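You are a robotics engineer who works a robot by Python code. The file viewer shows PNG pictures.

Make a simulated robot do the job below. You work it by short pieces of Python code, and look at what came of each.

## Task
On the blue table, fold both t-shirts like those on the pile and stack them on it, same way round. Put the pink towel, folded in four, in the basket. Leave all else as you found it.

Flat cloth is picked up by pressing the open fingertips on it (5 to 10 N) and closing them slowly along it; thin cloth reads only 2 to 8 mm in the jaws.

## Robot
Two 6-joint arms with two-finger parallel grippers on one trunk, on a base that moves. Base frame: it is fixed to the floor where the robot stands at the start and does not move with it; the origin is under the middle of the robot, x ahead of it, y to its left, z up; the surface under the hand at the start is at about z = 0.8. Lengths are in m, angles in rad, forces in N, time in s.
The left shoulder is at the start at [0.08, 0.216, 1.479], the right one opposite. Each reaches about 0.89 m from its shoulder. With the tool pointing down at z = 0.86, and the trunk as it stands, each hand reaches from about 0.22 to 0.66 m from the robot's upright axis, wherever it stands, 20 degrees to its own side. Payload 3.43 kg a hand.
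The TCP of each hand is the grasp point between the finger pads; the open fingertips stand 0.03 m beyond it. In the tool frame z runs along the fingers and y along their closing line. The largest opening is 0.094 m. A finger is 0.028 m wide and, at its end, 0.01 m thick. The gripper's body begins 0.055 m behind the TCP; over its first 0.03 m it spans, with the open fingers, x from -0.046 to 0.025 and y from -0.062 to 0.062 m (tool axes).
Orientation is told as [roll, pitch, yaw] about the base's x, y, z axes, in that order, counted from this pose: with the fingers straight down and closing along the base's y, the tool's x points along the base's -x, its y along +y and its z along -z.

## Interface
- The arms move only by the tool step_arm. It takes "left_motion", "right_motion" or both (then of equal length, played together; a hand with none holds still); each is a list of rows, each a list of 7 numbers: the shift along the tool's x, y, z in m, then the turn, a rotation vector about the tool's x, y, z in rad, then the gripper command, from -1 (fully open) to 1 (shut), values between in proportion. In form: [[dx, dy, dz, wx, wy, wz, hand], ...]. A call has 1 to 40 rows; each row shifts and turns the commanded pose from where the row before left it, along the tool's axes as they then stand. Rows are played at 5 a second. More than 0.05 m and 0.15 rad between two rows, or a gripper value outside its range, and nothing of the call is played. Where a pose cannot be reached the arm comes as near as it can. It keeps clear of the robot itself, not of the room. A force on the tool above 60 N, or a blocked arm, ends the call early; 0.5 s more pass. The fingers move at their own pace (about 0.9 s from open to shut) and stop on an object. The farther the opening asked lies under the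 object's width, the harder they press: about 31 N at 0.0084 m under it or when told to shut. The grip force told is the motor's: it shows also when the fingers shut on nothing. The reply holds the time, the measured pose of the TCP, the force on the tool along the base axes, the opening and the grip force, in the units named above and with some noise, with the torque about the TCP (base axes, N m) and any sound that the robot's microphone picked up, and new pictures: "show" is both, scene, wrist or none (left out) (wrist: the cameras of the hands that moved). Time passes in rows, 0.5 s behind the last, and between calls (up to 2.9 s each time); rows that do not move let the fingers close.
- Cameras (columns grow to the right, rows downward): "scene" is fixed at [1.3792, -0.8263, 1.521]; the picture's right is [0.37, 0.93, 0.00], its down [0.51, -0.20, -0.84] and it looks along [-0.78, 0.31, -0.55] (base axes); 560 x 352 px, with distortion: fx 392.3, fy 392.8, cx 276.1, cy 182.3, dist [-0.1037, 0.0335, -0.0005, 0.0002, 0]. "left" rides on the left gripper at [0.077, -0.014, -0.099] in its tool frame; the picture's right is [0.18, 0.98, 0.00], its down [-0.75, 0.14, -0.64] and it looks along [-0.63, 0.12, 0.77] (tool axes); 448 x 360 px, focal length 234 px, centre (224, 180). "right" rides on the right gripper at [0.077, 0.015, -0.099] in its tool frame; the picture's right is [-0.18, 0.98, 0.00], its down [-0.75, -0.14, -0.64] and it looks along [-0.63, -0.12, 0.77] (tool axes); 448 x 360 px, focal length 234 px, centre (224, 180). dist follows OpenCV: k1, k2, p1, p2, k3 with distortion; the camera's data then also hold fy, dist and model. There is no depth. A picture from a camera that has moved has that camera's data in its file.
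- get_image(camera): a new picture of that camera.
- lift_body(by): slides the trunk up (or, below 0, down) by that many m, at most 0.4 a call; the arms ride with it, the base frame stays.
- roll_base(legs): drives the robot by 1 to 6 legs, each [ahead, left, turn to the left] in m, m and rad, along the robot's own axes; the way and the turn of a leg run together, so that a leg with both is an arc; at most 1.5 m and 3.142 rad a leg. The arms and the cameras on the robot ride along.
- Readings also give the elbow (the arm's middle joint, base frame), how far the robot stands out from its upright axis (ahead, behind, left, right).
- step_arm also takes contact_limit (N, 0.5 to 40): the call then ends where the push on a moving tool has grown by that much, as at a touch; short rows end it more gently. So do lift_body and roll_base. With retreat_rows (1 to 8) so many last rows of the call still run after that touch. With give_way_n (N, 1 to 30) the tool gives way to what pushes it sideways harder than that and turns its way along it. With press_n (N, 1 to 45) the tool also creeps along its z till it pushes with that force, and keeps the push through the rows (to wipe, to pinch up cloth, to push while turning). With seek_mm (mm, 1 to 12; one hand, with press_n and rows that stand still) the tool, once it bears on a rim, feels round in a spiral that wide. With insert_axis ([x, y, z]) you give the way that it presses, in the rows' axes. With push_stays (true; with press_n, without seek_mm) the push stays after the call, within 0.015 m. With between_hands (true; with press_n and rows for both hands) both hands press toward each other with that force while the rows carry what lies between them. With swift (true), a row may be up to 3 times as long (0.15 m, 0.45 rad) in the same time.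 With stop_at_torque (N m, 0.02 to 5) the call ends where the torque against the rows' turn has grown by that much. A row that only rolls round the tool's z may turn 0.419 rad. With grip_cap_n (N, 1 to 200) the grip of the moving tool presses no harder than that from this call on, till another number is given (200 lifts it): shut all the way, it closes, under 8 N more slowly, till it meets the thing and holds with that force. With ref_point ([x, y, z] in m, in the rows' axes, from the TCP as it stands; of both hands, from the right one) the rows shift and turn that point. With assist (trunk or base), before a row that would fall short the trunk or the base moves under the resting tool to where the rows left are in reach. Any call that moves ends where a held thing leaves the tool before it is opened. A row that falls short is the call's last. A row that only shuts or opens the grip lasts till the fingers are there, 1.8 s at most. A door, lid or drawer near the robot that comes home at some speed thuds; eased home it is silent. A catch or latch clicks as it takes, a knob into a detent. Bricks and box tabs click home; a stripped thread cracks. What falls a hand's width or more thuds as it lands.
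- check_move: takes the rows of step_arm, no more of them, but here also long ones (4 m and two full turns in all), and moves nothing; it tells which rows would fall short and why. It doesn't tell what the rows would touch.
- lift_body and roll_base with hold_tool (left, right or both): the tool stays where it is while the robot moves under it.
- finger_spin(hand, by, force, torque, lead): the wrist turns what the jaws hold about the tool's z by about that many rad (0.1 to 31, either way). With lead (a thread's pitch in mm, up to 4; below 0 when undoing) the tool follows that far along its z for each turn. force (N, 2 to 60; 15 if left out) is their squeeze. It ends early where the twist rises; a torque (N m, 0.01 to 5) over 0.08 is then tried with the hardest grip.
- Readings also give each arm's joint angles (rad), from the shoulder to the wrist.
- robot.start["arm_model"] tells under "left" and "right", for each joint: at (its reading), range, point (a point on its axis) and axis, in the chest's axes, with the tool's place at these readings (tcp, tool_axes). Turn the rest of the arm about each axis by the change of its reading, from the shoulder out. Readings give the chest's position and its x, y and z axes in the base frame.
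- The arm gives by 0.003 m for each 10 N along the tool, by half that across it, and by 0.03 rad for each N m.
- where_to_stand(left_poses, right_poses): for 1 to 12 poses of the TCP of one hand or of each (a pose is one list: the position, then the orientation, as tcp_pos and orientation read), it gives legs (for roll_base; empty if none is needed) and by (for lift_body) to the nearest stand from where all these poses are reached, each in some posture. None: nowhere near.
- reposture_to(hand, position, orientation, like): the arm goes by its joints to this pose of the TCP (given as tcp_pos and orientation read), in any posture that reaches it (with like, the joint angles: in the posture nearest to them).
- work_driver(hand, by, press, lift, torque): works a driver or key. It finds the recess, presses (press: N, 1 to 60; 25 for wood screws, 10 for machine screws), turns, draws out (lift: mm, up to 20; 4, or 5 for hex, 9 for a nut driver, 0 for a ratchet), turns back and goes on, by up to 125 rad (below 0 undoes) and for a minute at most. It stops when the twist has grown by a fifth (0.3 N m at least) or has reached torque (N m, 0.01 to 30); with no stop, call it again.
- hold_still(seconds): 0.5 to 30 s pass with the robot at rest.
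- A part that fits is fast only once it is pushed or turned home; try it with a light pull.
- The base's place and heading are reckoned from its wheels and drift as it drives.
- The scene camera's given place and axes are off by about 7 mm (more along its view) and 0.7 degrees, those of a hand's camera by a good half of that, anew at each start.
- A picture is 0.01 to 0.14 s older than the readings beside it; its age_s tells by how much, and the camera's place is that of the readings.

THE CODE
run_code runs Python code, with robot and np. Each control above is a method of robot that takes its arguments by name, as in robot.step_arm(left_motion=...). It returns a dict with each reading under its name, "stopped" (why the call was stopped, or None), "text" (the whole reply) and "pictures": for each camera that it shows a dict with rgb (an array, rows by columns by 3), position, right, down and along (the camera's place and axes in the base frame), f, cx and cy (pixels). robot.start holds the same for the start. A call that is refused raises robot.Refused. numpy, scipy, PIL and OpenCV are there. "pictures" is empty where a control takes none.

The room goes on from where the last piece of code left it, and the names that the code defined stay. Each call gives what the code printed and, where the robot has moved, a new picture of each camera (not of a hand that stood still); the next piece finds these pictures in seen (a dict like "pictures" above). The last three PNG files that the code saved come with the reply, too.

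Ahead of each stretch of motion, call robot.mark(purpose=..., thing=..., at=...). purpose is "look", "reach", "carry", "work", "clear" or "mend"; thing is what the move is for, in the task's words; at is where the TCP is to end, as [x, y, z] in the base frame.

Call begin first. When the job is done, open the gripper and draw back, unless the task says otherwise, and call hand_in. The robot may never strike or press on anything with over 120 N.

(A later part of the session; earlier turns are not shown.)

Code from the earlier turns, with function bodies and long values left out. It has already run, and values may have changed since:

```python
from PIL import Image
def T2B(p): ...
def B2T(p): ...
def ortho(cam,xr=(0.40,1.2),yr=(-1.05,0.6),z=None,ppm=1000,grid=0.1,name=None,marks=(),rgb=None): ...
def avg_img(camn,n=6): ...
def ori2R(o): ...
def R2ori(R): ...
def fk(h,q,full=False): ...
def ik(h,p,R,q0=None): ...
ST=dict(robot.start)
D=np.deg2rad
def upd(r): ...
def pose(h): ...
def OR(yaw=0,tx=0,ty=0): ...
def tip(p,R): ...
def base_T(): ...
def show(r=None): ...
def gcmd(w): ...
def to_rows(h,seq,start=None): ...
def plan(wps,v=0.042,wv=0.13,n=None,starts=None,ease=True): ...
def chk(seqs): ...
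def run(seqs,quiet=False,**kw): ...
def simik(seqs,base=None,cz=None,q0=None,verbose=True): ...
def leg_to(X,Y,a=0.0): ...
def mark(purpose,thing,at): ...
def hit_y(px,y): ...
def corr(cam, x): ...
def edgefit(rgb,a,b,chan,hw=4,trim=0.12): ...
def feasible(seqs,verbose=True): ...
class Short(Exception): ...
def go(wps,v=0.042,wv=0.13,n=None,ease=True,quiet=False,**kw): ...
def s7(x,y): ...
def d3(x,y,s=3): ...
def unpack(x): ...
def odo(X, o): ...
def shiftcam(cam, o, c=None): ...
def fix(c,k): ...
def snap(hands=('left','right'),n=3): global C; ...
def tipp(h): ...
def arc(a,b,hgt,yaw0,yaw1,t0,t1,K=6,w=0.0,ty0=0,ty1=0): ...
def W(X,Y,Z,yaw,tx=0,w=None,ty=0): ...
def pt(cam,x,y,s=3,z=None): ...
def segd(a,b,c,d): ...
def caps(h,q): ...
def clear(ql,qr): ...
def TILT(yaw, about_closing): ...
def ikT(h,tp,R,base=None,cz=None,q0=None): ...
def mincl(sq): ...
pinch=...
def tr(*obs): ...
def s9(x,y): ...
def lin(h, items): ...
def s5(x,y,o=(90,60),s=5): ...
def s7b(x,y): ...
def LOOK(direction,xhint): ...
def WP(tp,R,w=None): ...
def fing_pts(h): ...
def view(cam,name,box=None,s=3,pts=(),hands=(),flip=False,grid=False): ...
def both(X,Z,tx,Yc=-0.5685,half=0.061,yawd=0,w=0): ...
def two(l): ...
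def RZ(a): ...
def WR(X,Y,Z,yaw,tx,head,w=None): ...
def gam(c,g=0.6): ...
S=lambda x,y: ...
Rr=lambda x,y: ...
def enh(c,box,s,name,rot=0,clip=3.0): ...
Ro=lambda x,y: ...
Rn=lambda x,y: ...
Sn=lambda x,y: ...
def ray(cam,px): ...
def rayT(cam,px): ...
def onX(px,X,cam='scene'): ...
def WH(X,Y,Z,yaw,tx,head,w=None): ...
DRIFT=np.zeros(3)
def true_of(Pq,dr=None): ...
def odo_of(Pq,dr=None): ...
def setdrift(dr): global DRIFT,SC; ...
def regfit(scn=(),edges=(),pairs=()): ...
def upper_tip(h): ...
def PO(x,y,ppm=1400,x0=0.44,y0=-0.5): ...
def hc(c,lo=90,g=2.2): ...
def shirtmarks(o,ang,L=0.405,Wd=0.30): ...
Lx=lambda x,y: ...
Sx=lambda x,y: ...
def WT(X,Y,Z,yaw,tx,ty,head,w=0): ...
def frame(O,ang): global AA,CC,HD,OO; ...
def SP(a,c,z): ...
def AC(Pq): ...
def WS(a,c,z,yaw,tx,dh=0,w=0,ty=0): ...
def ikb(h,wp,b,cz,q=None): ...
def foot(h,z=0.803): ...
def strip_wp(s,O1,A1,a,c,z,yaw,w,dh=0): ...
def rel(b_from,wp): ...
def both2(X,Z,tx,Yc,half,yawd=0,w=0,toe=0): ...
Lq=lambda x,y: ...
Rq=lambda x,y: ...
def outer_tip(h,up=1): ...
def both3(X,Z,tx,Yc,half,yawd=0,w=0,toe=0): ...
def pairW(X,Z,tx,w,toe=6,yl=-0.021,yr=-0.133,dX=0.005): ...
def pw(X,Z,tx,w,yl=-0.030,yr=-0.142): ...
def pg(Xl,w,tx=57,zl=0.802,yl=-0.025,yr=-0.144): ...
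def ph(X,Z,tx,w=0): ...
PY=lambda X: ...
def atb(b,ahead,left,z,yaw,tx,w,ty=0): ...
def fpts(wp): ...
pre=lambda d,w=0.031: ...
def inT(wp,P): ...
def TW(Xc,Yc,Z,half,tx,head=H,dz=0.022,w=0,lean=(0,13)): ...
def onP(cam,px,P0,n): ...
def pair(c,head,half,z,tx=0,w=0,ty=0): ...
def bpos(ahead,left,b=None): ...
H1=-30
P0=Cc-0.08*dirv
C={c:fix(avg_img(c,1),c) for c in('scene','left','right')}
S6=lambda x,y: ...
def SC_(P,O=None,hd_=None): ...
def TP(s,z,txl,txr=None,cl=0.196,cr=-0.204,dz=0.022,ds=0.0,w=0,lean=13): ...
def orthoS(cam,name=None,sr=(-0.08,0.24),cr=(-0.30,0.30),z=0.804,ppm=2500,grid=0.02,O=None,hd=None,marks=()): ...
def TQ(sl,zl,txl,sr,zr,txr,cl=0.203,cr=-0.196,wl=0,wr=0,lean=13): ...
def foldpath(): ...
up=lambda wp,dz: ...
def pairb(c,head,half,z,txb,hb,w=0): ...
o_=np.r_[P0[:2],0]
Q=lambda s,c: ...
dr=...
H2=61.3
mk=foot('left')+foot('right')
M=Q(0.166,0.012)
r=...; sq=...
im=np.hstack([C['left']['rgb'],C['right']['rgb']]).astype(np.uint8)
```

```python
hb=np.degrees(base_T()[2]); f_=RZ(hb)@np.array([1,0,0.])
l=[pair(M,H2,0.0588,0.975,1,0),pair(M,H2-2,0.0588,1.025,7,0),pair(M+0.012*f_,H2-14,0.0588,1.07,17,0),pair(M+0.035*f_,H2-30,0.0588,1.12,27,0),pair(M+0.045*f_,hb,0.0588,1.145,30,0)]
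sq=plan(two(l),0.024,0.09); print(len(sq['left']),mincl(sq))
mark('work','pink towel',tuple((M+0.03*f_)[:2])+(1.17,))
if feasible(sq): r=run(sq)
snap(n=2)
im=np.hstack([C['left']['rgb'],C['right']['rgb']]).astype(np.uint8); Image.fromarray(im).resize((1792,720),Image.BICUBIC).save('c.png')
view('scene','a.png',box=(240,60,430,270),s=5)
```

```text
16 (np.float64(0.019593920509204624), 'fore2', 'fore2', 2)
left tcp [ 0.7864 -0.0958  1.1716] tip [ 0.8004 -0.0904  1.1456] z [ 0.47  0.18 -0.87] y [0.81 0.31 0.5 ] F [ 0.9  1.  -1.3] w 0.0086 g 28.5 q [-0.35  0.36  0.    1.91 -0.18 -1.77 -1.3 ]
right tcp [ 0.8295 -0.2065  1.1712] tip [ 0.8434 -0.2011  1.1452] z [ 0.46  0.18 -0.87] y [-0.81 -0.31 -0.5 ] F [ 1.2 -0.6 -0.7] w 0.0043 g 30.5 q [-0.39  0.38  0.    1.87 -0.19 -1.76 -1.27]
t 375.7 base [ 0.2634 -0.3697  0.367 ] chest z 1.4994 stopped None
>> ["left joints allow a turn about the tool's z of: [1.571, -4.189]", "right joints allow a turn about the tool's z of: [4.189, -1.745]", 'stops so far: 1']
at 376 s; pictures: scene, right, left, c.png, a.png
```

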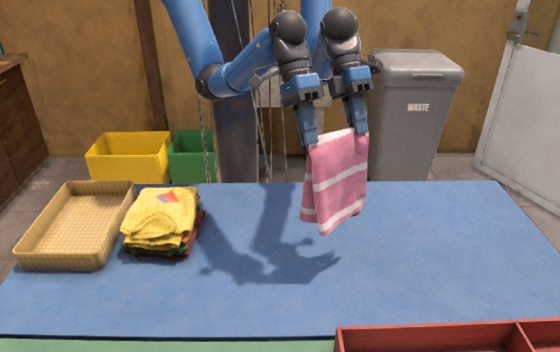

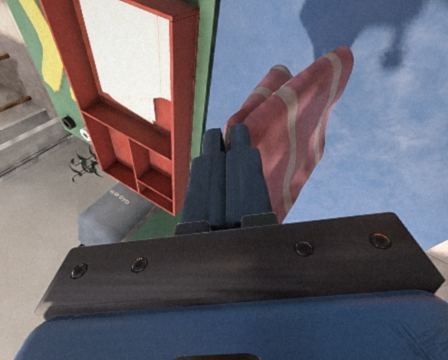

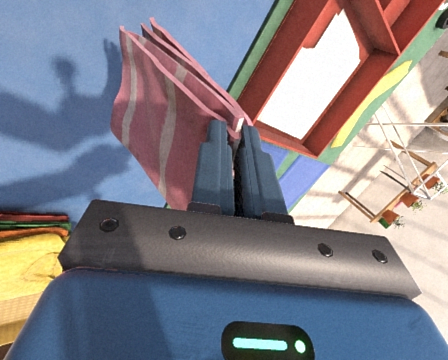

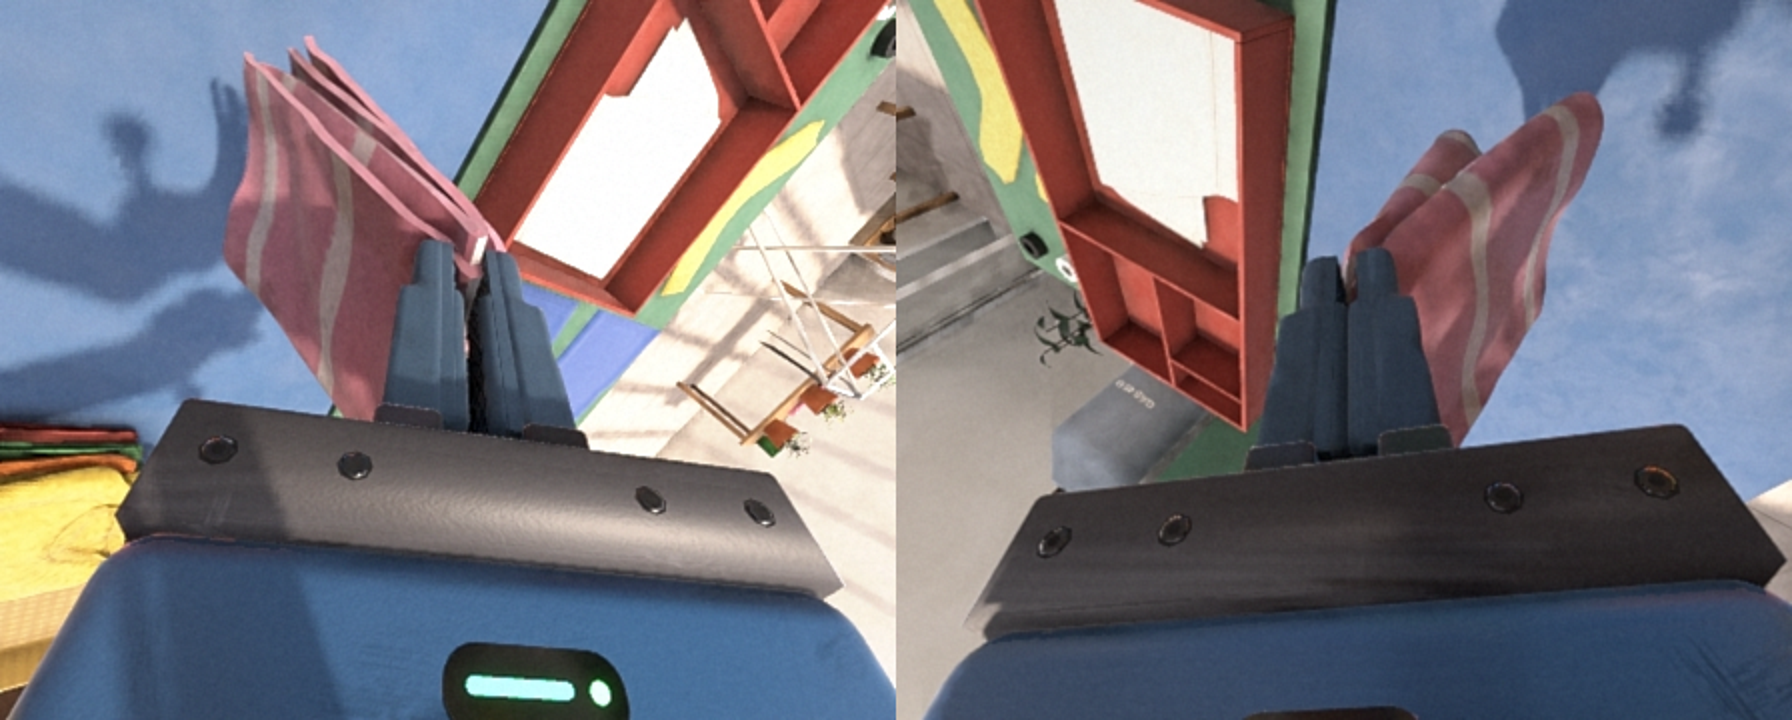

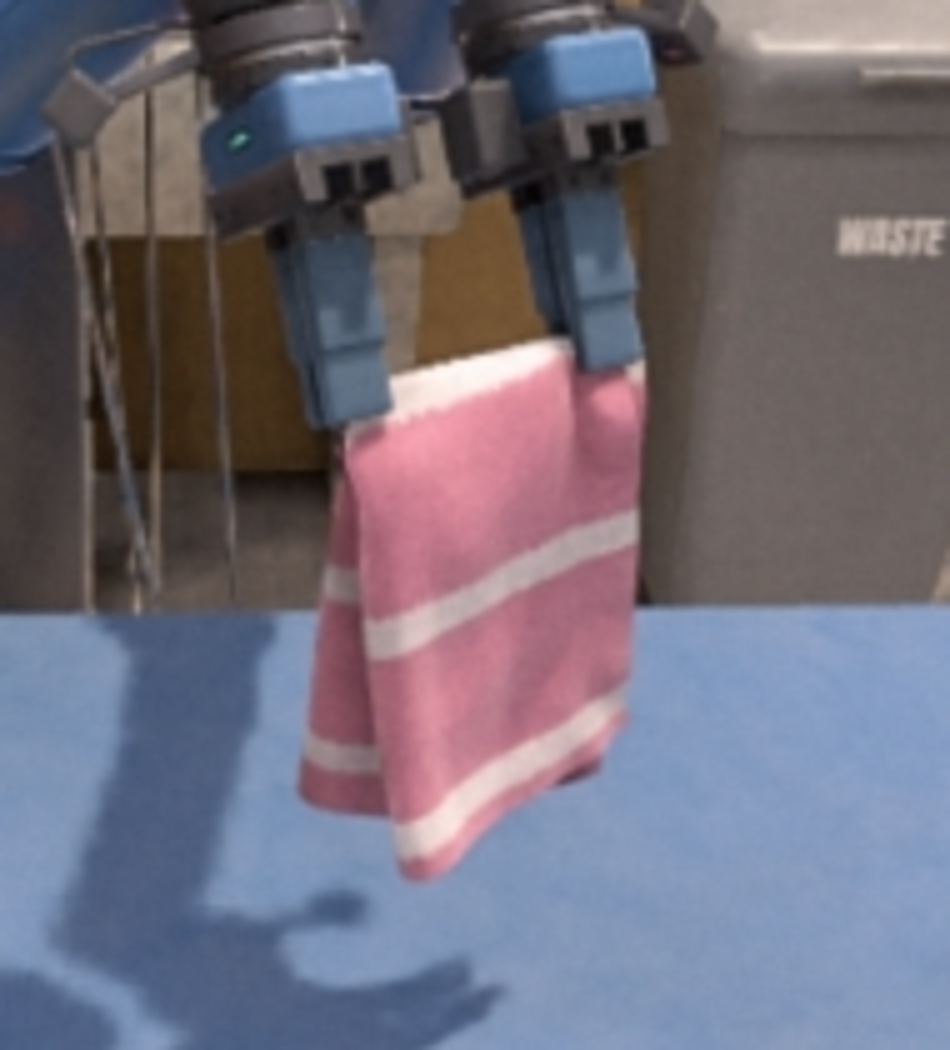

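```python
C['right']=fix(avg_img('right',6),'right')
view(hc(C['right'],g=0.6),'a.png',box=(190,95,270,175),s=12)
C['scene']=fix(avg_img('scene',6),'scene')
view('scene','b.png',box=(0,165,215,285),s=7)
S5=lambda x,y:(240+x/5,60+y/5)
hb=np.degrees(base_T()[2]); mid=(tipp('left')+tipp('right'))/2
for nm,o in [('R near half fold corner',(('right',((1595-896)/2,100/2)),('scene',S5(302,795)))),('R far half',(('right',((1460-896)/2,132/2)),('scene',S5(412,875)))),('L far',(('left',(308/2,38/2)),('scene',S5(628,718))))]:
    P,e=tr(*o); print(nm,P,e,SC_(P,mid,hb))
r=robot.hold_still(seconds=0.5) if False else None
print(ST['right_gripper_width'],ST['right_grasp_force'])
```

```text
R near half fold corner [ 0.8089 -0.2119  0.9294] [0.0002 0.0002] [-0.0359 -0.0571  0.9294]
R far half [ 0.8757 -0.1695  0.9335] [0.0025 0.0025] [ 0.0417 -0.0415  0.9335]
L far [ 0.798  -0.0551  0.9629] [0.0002 0.0002] [0.0102 0.0932 0.9629]
0.0043 30.5
at 376 s; pictures: a.png, b.png
```

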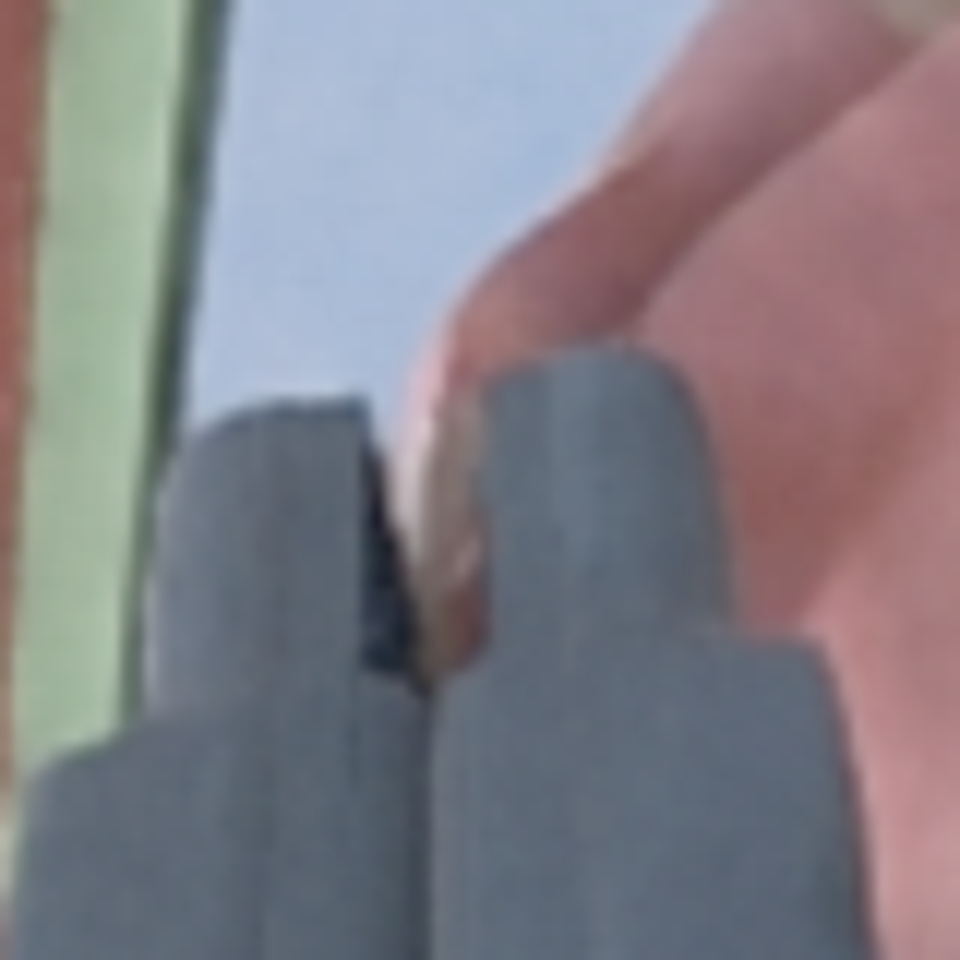

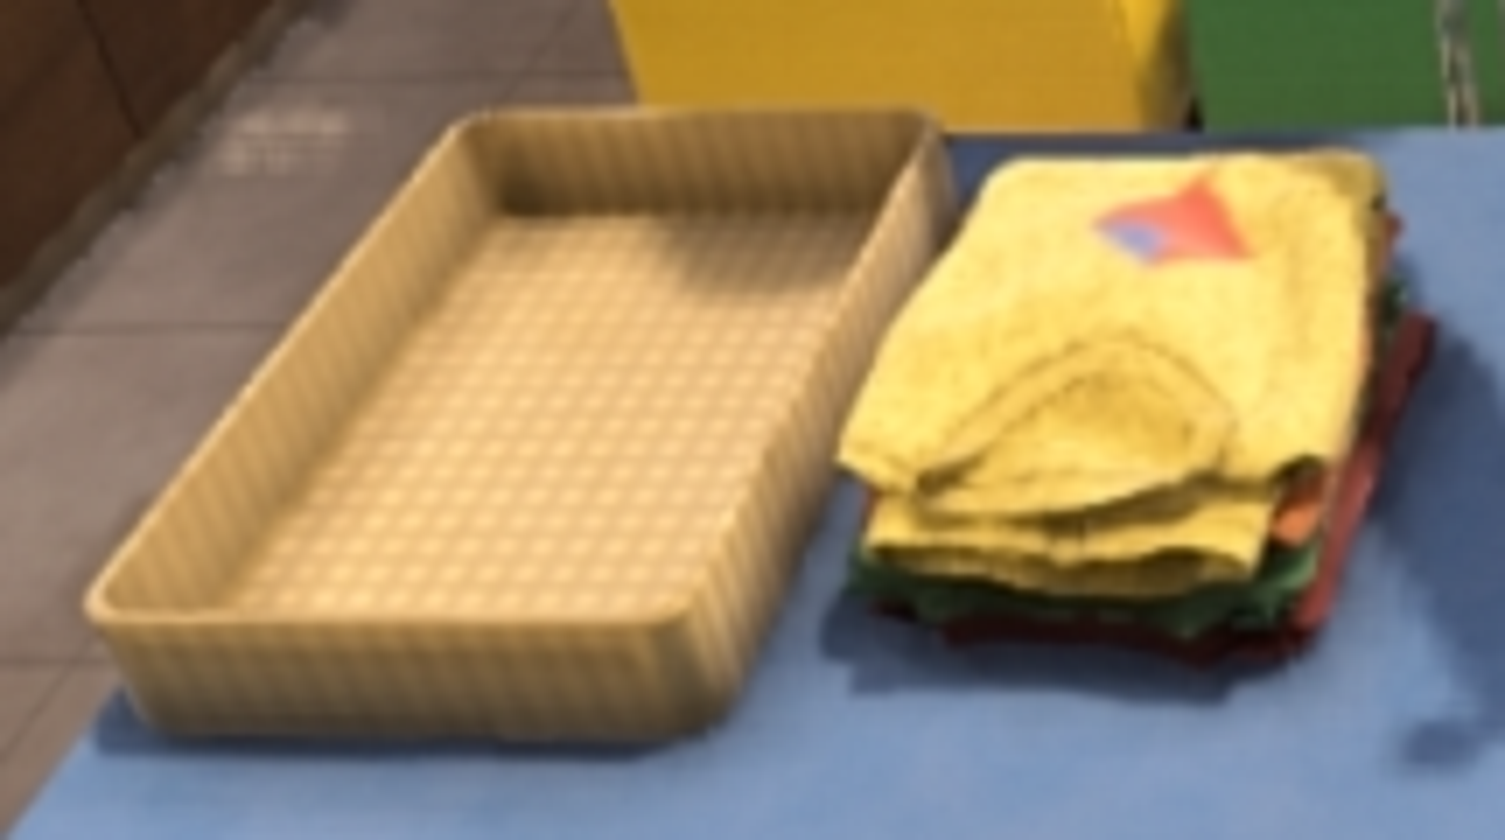

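```python
S7=lambda x,y:(x/7,165+y/7)
for z in(0.86,0.865): print(z,[true_of(pt('scene',*S7(*p),1,z)).round(3).tolist() for p in[(460,115),(935,112),(85,620),(695,622)]])
print('floor',[true_of(pt('scene',*S7(*p),1,0.805)).round(3).tolist() for p in[(500,215),(860,215),(225,595),(160,737),(700,738)]])
print('cabinet',[true_of(pt('scene',*p,2.5,0.0)).round(3).tolist() for p in[(122,388),(0,520)]])
print(DRIFT)
```

```text
0.86 [[0.539, -0.932, 0.86], [0.54, -0.708, 0.86], [0.874, -0.923, 0.86], [0.873, -0.696, 0.86]]
0.865 [[0.547, -0.927, 0.865], [0.548, -0.704, 0.865], [0.88, -0.918, 0.865], [0.878, -0.692, 0.865]]
floor [[0.539, -0.929, 0.805], [0.541, -0.754, 0.805], [0.8, -0.928, 0.805], [0.877, -0.914, 0.805], [0.875, -0.708, 0.805]]
cabinet [[-1.237, -2.149, 0.0], [-0.494, -2.135, 0.0]]
[0.01785451 0.00815658 0.0173205 ]
at 376 s; pictures: none, as the robot has not moved
```

```python
BY=lambda X:-0.8145+np.tan(D(1.7))*(X-0.707)
BL=[(0.89,1.13,34),(0.925,1.065,38),(0.90,1.028,39),(0.83,1.0,38),(0.76,0.965,36),(0.705,0.915,34),(0.668,0.868,31),(0.647,0.835,28)]
def BP(X,Z,tx,w=0,dy=0):
    P=odo_of([X,BY(X)+dy,0]); return pair(P,1.7-np.degrees(DRIFT[2]),0.0588,Z,tx,w)
bt=odo_of([0.175,BY(0.175)-0.005,0]); b3=(bt[0],bt[1],D(1.7)-DRIFT[2]); print(b3)
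sq=plan(two([tuple(rel(b3,w) for w in BP(*p)) for p in BL+[(0.62,0.88,22),(0.63,0.96,20)]]),0.03,0.1); ok=feasible(sq); print(len(sq['left']),ok,mincl(sq)); simik(sq)
if ok:
    b0=base_T(); mid_=(0.19,-0.47,D(4))
    l1=leg_to(*mid_)
    d=np.array([b3[0]-mid_[0],b3[1]-mid_[1],0]); th=b3[2]-mid_[2]; l2=RZ(-np.degrees(mid_[2]+th/2))@d
    P=odo_of([0.635,BY(0.635),0]); mark('carry','pink towel',(P[0],P[1],0.86))
    r=upd(robot.roll_base(legs=[l1,[float(l2[0]),float(l2[1]),float(th)]])); show(r)
snap(n=2)
im=np.hstack([C['left']['rgb'],C['right']['rgb']]).astype(np.uint8); Image.fromarray(im).resize((1792,720),Image.BICUBIC).save('c.png')
view('scene','a.png',box=(0,40,220,290),s=4,hands=('left','right'))
```

```text
(np.float64(0.14470609363071552), np.float64(-0.8328962353060293), np.float64(0.012350099430613156))
25 True (np.float64(0.027523400722650082), 'fore2', 'fore2', 18)
left n 25 maxerr 0.0000 at 6 maxdq [0.02 0.08 0.15 0.05 0.16 0.04] qmin [-0.5  -0.11  1.21 -0.28 -1.73 -1.31] qmax [-0.28  0.59  1.89 -0.16 -0.97 -0.98]
right n 25 maxerr 0.0000 at 22 maxdq [0.02 0.08 0.15 0.05 0.16 0.04] qmin [-0.53 -0.09  1.19 -0.3  -1.72 -1.29] qmax [-0.3   0.6   1.87 -0.17 -0.98 -0.94]
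left tcp [ 0.7221 -0.7764  1.1716] tip [ 0.7372 -0.7767  1.1456] z [ 0.5  -0.01 -0.87] y [ 0.87 -0.02  0.5 ] F [ 0.7 -0.3 -2.5] w 0.0083 g 28.7 q [-0.35  0.36  0.    1.91 -0.18 -1.77 -1.3 ]
right tcp [ 0.7199 -0.8947  1.171 ] tip [ 0.7348 -0.8949  1.145 ] z [ 0.5  -0.01 -0.87] y [-0.87  0.02 -0.5 ] F [-0.1 -0.1 -0.5] w 0.004 g 29.8 q [-0.39  0.38  0.    1.87 -0.19 -1.76 -1.27]
t 380.8 base [ 0.1316 -0.8322 -0.023 ] chest z 1.4993 stopped None
>> ['stops so far: 1']
at 382 s; pictures: scene, right, left, c.png, a.png
```

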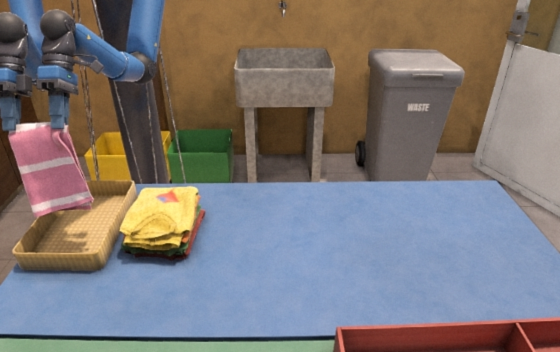

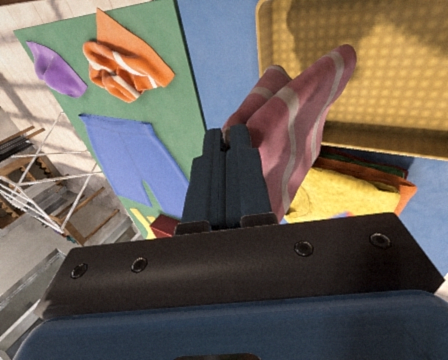

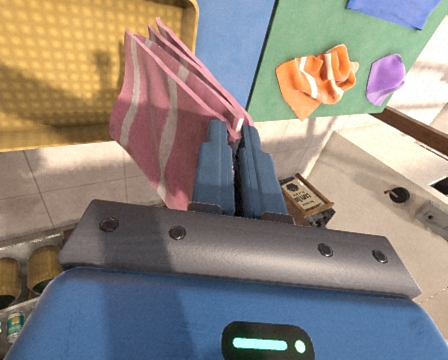

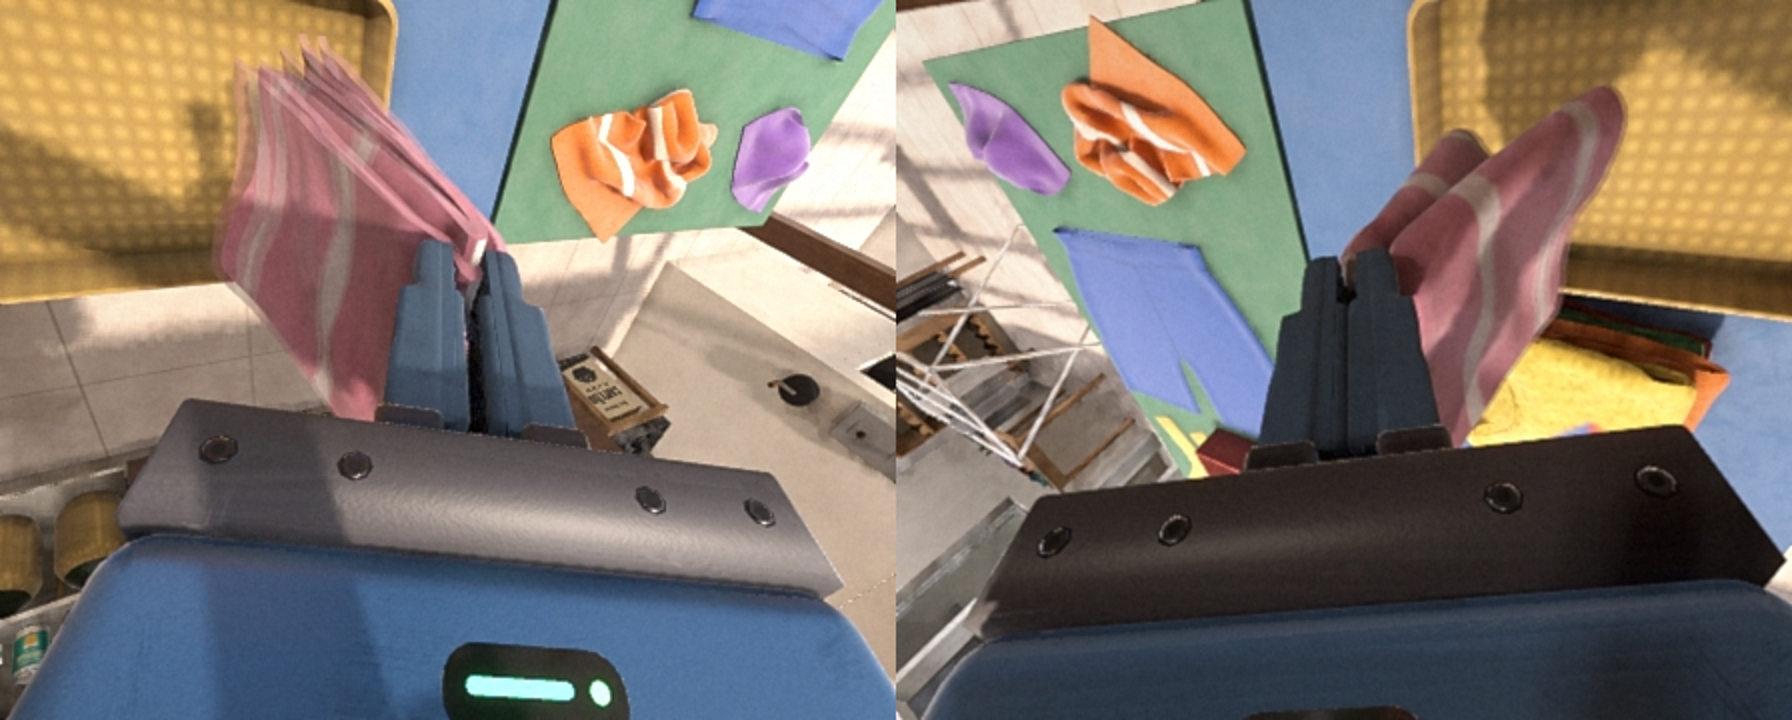

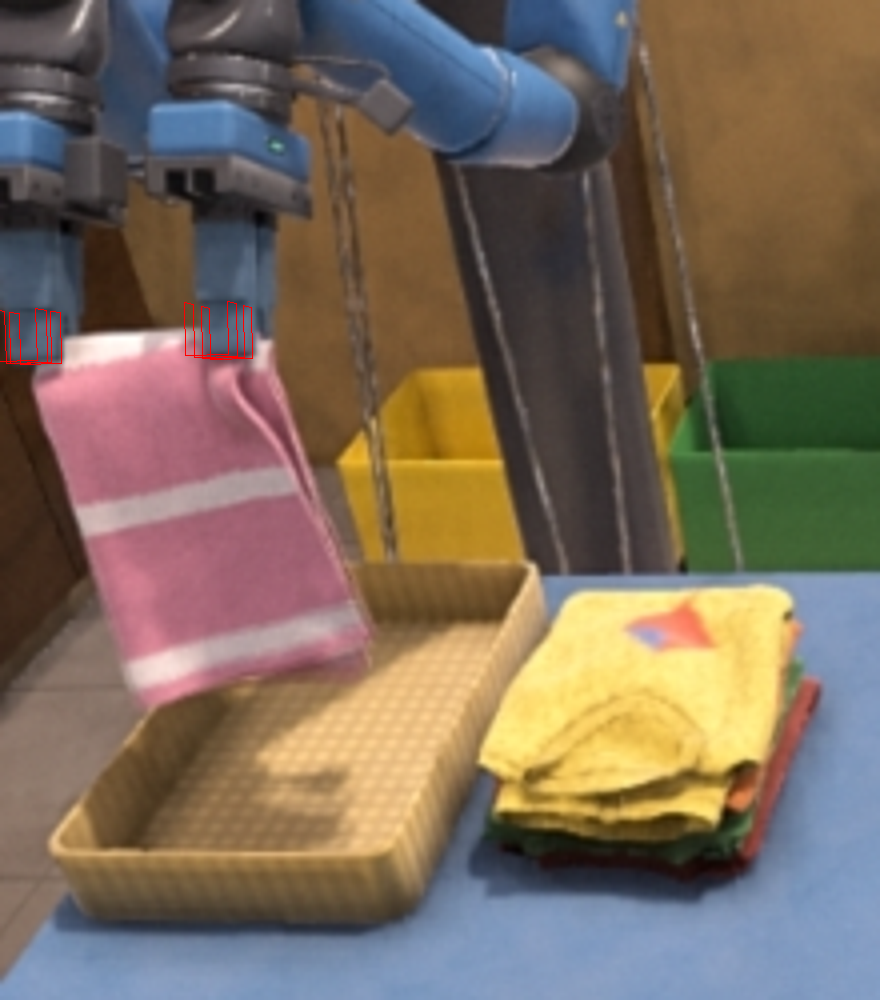

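```python
C={c:fix(avg_img(c,1 if c!='scene' else 2),c) for c in('scene','left','right')}
print(base_T(),tipp('left'),tipp('right'),ST['left_gripper_width'],ST['right_gripper_width'],ST['t'])
e1=pt('left',549,2,2); e2=pt('left',491,218,2); e3=pt('right',1252-896,2,2); e4=pt('right',1309-896,252,2)
print(e1,e2,e3,e4)
dr=regfit(scn=[(outer_tip('right'),np.array([27/4,40+363/4])),(outer_tip('left'),np.array([218/4,40+357/4]))],edges=[(e,1.067) for e in(e1,e2,e3,e4)])
setdrift(dr)
for i,c in enumerate(('scene','left','right')): ortho(C[c],name='t%d.png'%i,xr=(0.48,0.92),yr=(-1.0,-0.64),ppm=1600,grid=0.05,z=0.86)
Image.fromarray(np.hstack([np.array(Image.open('t%d.png'%i).convert('RGB')) for i in range(3)])).save('b.png')
im=np.hstack([C['left']['rgb'],C['right']['rgb']]).astype(np.uint8); Image.fromarray(im).resize((1792,720),Image.BICUBIC).save('c.png')
view('scene','a.png',box=(0,100,160,280),s=6,hands=('left','right'))
print([odo_of([X,Y,0]).round(3) for X,Y in[(0.54,-0.932),(0.54,-0.708),(0.874,-0.923),(0.873,-0.696)]])
```

```text
(np.float64(0.13156042772742918), np.float64(-0.8321809141383716), np.float64(-0.022980857081190742)) [ 0.73717189 -0.77670799  1.14564028] [ 0.73483746 -0.89490631  1.14496548] 0.0083 0.004 380.8
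[ 1.03668403 -0.71383832  0.803     ] [ 1.03033419 -0.9386337   0.803     ] [ 1.02604522 -0.96996534  0.803     ] [ 1.03847743 -0.70141499  0.803     ]
[0.0076 0.0176 0.0374] [-0.0009  0.0011  0.0009  0.0001 -0.0007  0.0013 -0.0018  0.0006  0.0004]
[array([ 0.502, -0.94 ,  0.   ]), array([ 0.51 , -0.717,  0.   ]), array([ 0.836, -0.944,  0.   ]), array([ 0.843, -0.717,  0.   ])]
at 384 s; pictures: b.png, c.png, a.png
```

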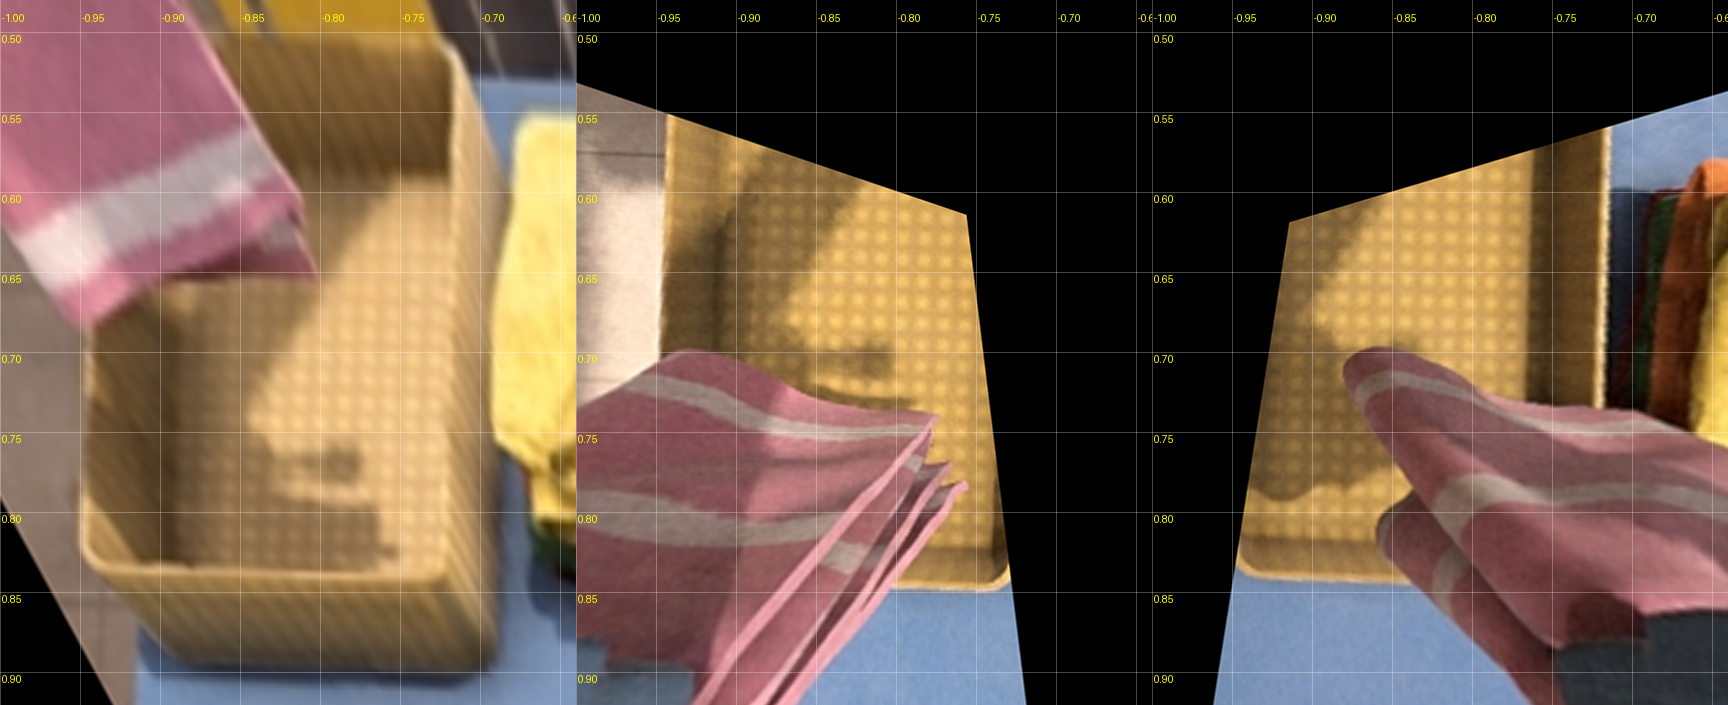

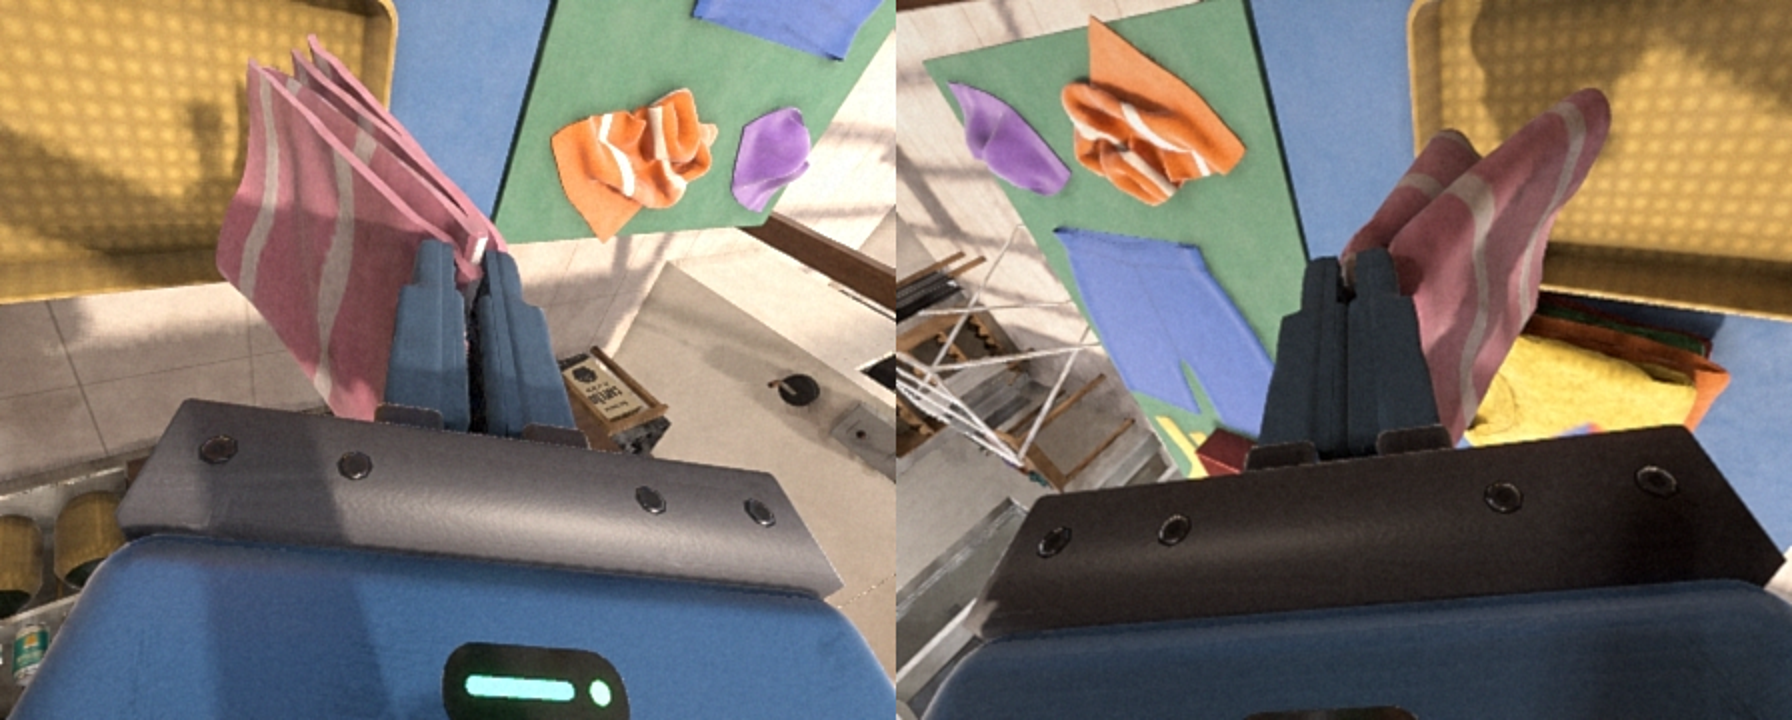

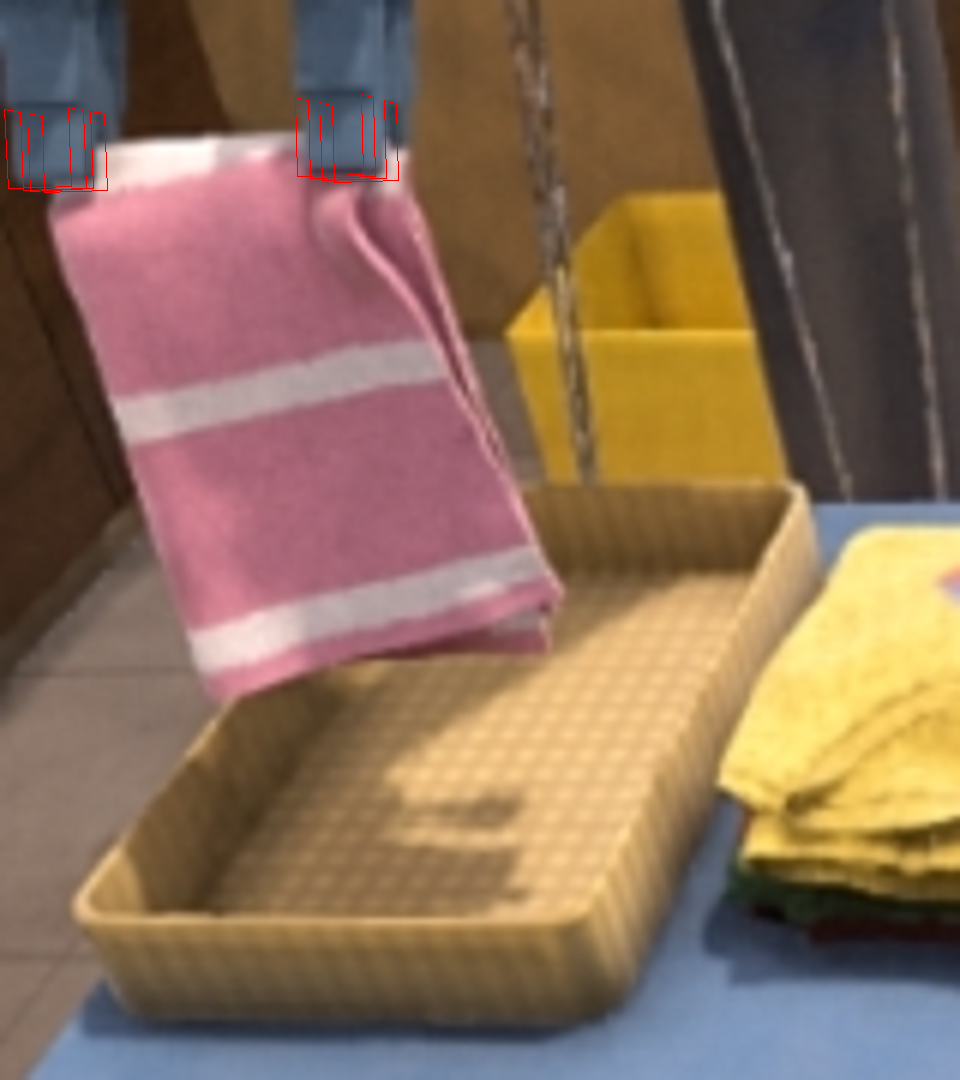

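```python
def BQ(X,Z,tx,w=0,head=-5.0): return pair([X,-0.835-0.018*(X-0.613)],head,0.0588,Z,tx,w)
BL=[(0.858,1.13,34),(0.895,1.068,38),(0.868,1.03,39),(0.798,1.0,38),(0.728,0.965,36),(0.673,0.915,34),(0.636,0.868,31),(0.613,0.836,28)]
sq=plan(two([BQ(*p) for p in BL]),0.023,0.1); print(len(sq['left']),mincl(sq))
mark('carry','pink towel',(0.599,-0.834,0.862))
if feasible(sq): r=run(sq)
snap(n=3)
im=np.hstack([C['left']['rgb'],C['right']['rgb']]).astype(np.uint8); Image.fromarray(im).resize((1792,720),Image.BICUBIC).save('c.png')
view('scene','a.png',box=(0,120,180,285),s=6)
```

```text
27 (np.float64(0.027523806894236835), 'fore2', 'fore2', 26)
left tcp [ 0.6037 -0.7745  0.8621] tip [ 0.6177 -0.7757  0.8356] z [ 0.47 -0.04 -0.88] y [ 0.88 -0.08  0.47] F [ 1.1  0.5 -0.5] w 0.0083 g 26.9 q [-0.45 -0.05  0.    1.44 -0.22 -0.95 -1.09]
right tcp [ 0.5941 -0.891   0.8625] tip [ 0.6083 -0.8924  0.8361] z [ 0.47 -0.04 -0.88] y [-0.88  0.08 -0.47] F [-0.4 -1.7  0. ] w 0.004 g 29.5 q [-0.55 -0.02  0.    1.42 -0.33 -1.   -0.84]
t 389.9 base [ 0.1316 -0.8321 -0.023 ] chest z 1.4994 stopped None
>> ["left joints allow a turn about the tool's z of: [1.92, -4.014]", "right joints allow a turn about the tool's z of: [3.84, -2.094]", 'stops so far: 1']
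at 390 s; pictures: scene, right, left, c.png, a.png
```

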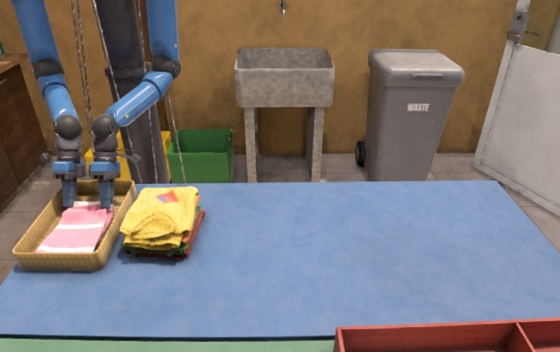

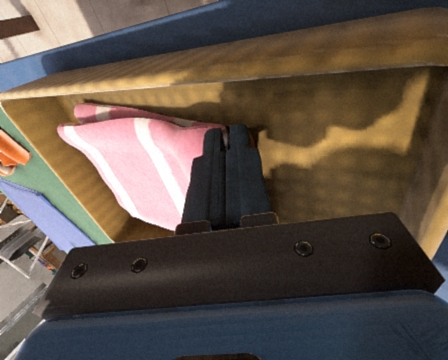

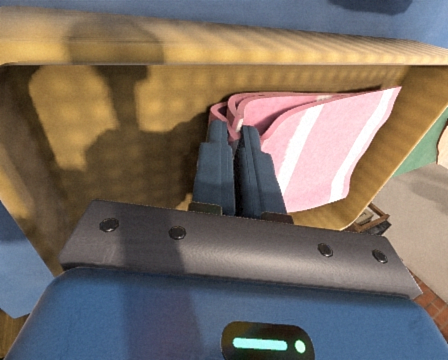

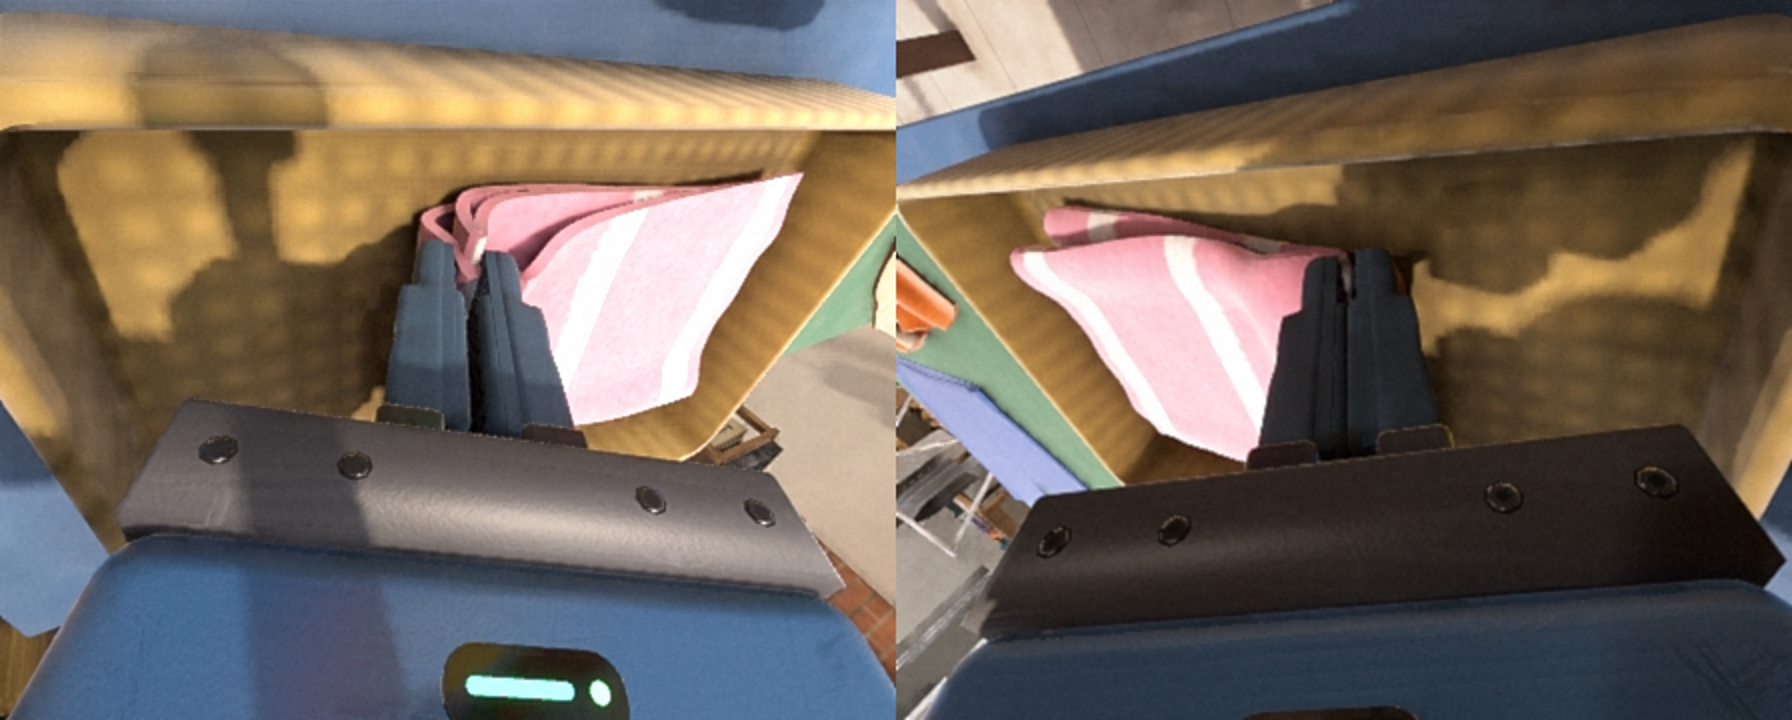

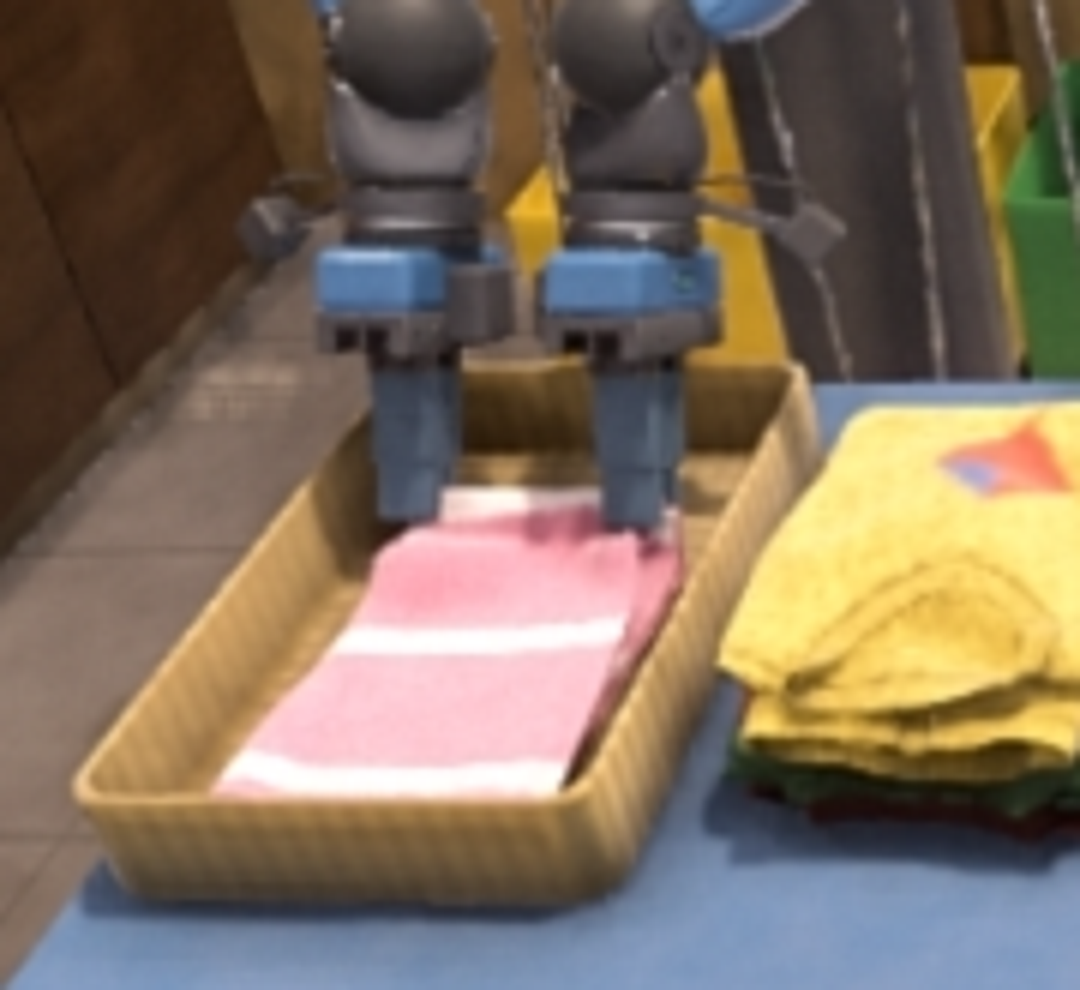

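```python
op=[BQ(0.613-0.006*b,0.836,28,w) for b,w in[(0.2,0.014),(0.6,0.022),(0.9,0.03),(1,0.032),(1,0.032)]]
st={'left':op[-1][0],'right':op[-1][1]}
c_=plan(two([BQ(0.59,0.849,27,0.032),BQ(0.58,0.885,25,0.04),pair([0.595,-0.834],-3,0.07,0.96,22,0.07),pair([0.635,-0.834],-1.3,0.10,1.04,22,0.094)]),0.022,0.1,starts=st)
sq={h:[x[i] for x in op]+c_[h] for i,h in enumerate(('left','right'))}
print(len(sq['left']),mincl(sq))
mark('clear','pink towel',(0.624,-0.834,1.068))
if feasible(sq): r=run(sq)
snap(n=4)
im=np.hstack([C['left']['rgb'],C['right']['rgb']]).astype(np.uint8); Image.fromarray(im).resize((1792,720),Image.BICUBIC).save('c.png')
view('scene','a.png',box=(0,150,220,285),s=7)
for i,c in enumerate(('left','right')): ortho(C[c],name='t%d.png'%i,xr=(0.48,0.90),yr=(-1.0,-0.66),ppm=2200,grid=0.05,z=0.82)
Image.fromarray(np.hstack([np.array(Image.open('t%d.png'%i).convert('RGB')) for i in range(2)])).save('b.png')
view('scene','a.png',box=(0,150,220,285),s=7)
Image.fromarray(im).resize((1792,720),Image.BICUBIC).save('c.png')
```

```text
18 (np.float64(0.027503070242701905), 'fore2', 'fore2', 7)
left tcp [ 0.6265 -0.7322  1.0677] tip [ 0.6377 -0.7326  1.0399] z [ 0.37 -0.01 -0.93] y [ 0.93 -0.02  0.37] F [ 1.7 -0.1 -1.6] w 0.0917 g 0.1 q [-0.3   0.04  0.    2.02 -0.11 -1.7  -1.3 ]
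right tcp [ 0.622  -0.9352  1.0679] tip [ 0.6331 -0.9353  1.0401] z [ 0.37 -0.   -0.93] y [-0.93  0.02 -0.37] F [-0.3 -1.1 -0.9] w 0.0921 g 0.0 q [-0.35  0.06  0.    2.01 -0.13 -1.7  -1.26]
t 394.0 base [ 0.1316 -0.8321 -0.023 ] chest z 1.4994 stopped None
>> ["left joints allow a turn about the tool's z of: [1.571, -4.189]", "right joints allow a turn about the tool's z of: [4.189, -1.745]", 'stops so far: 1']
at 394 s; pictures: scene, right, left, b.png, a.png, c.png
```

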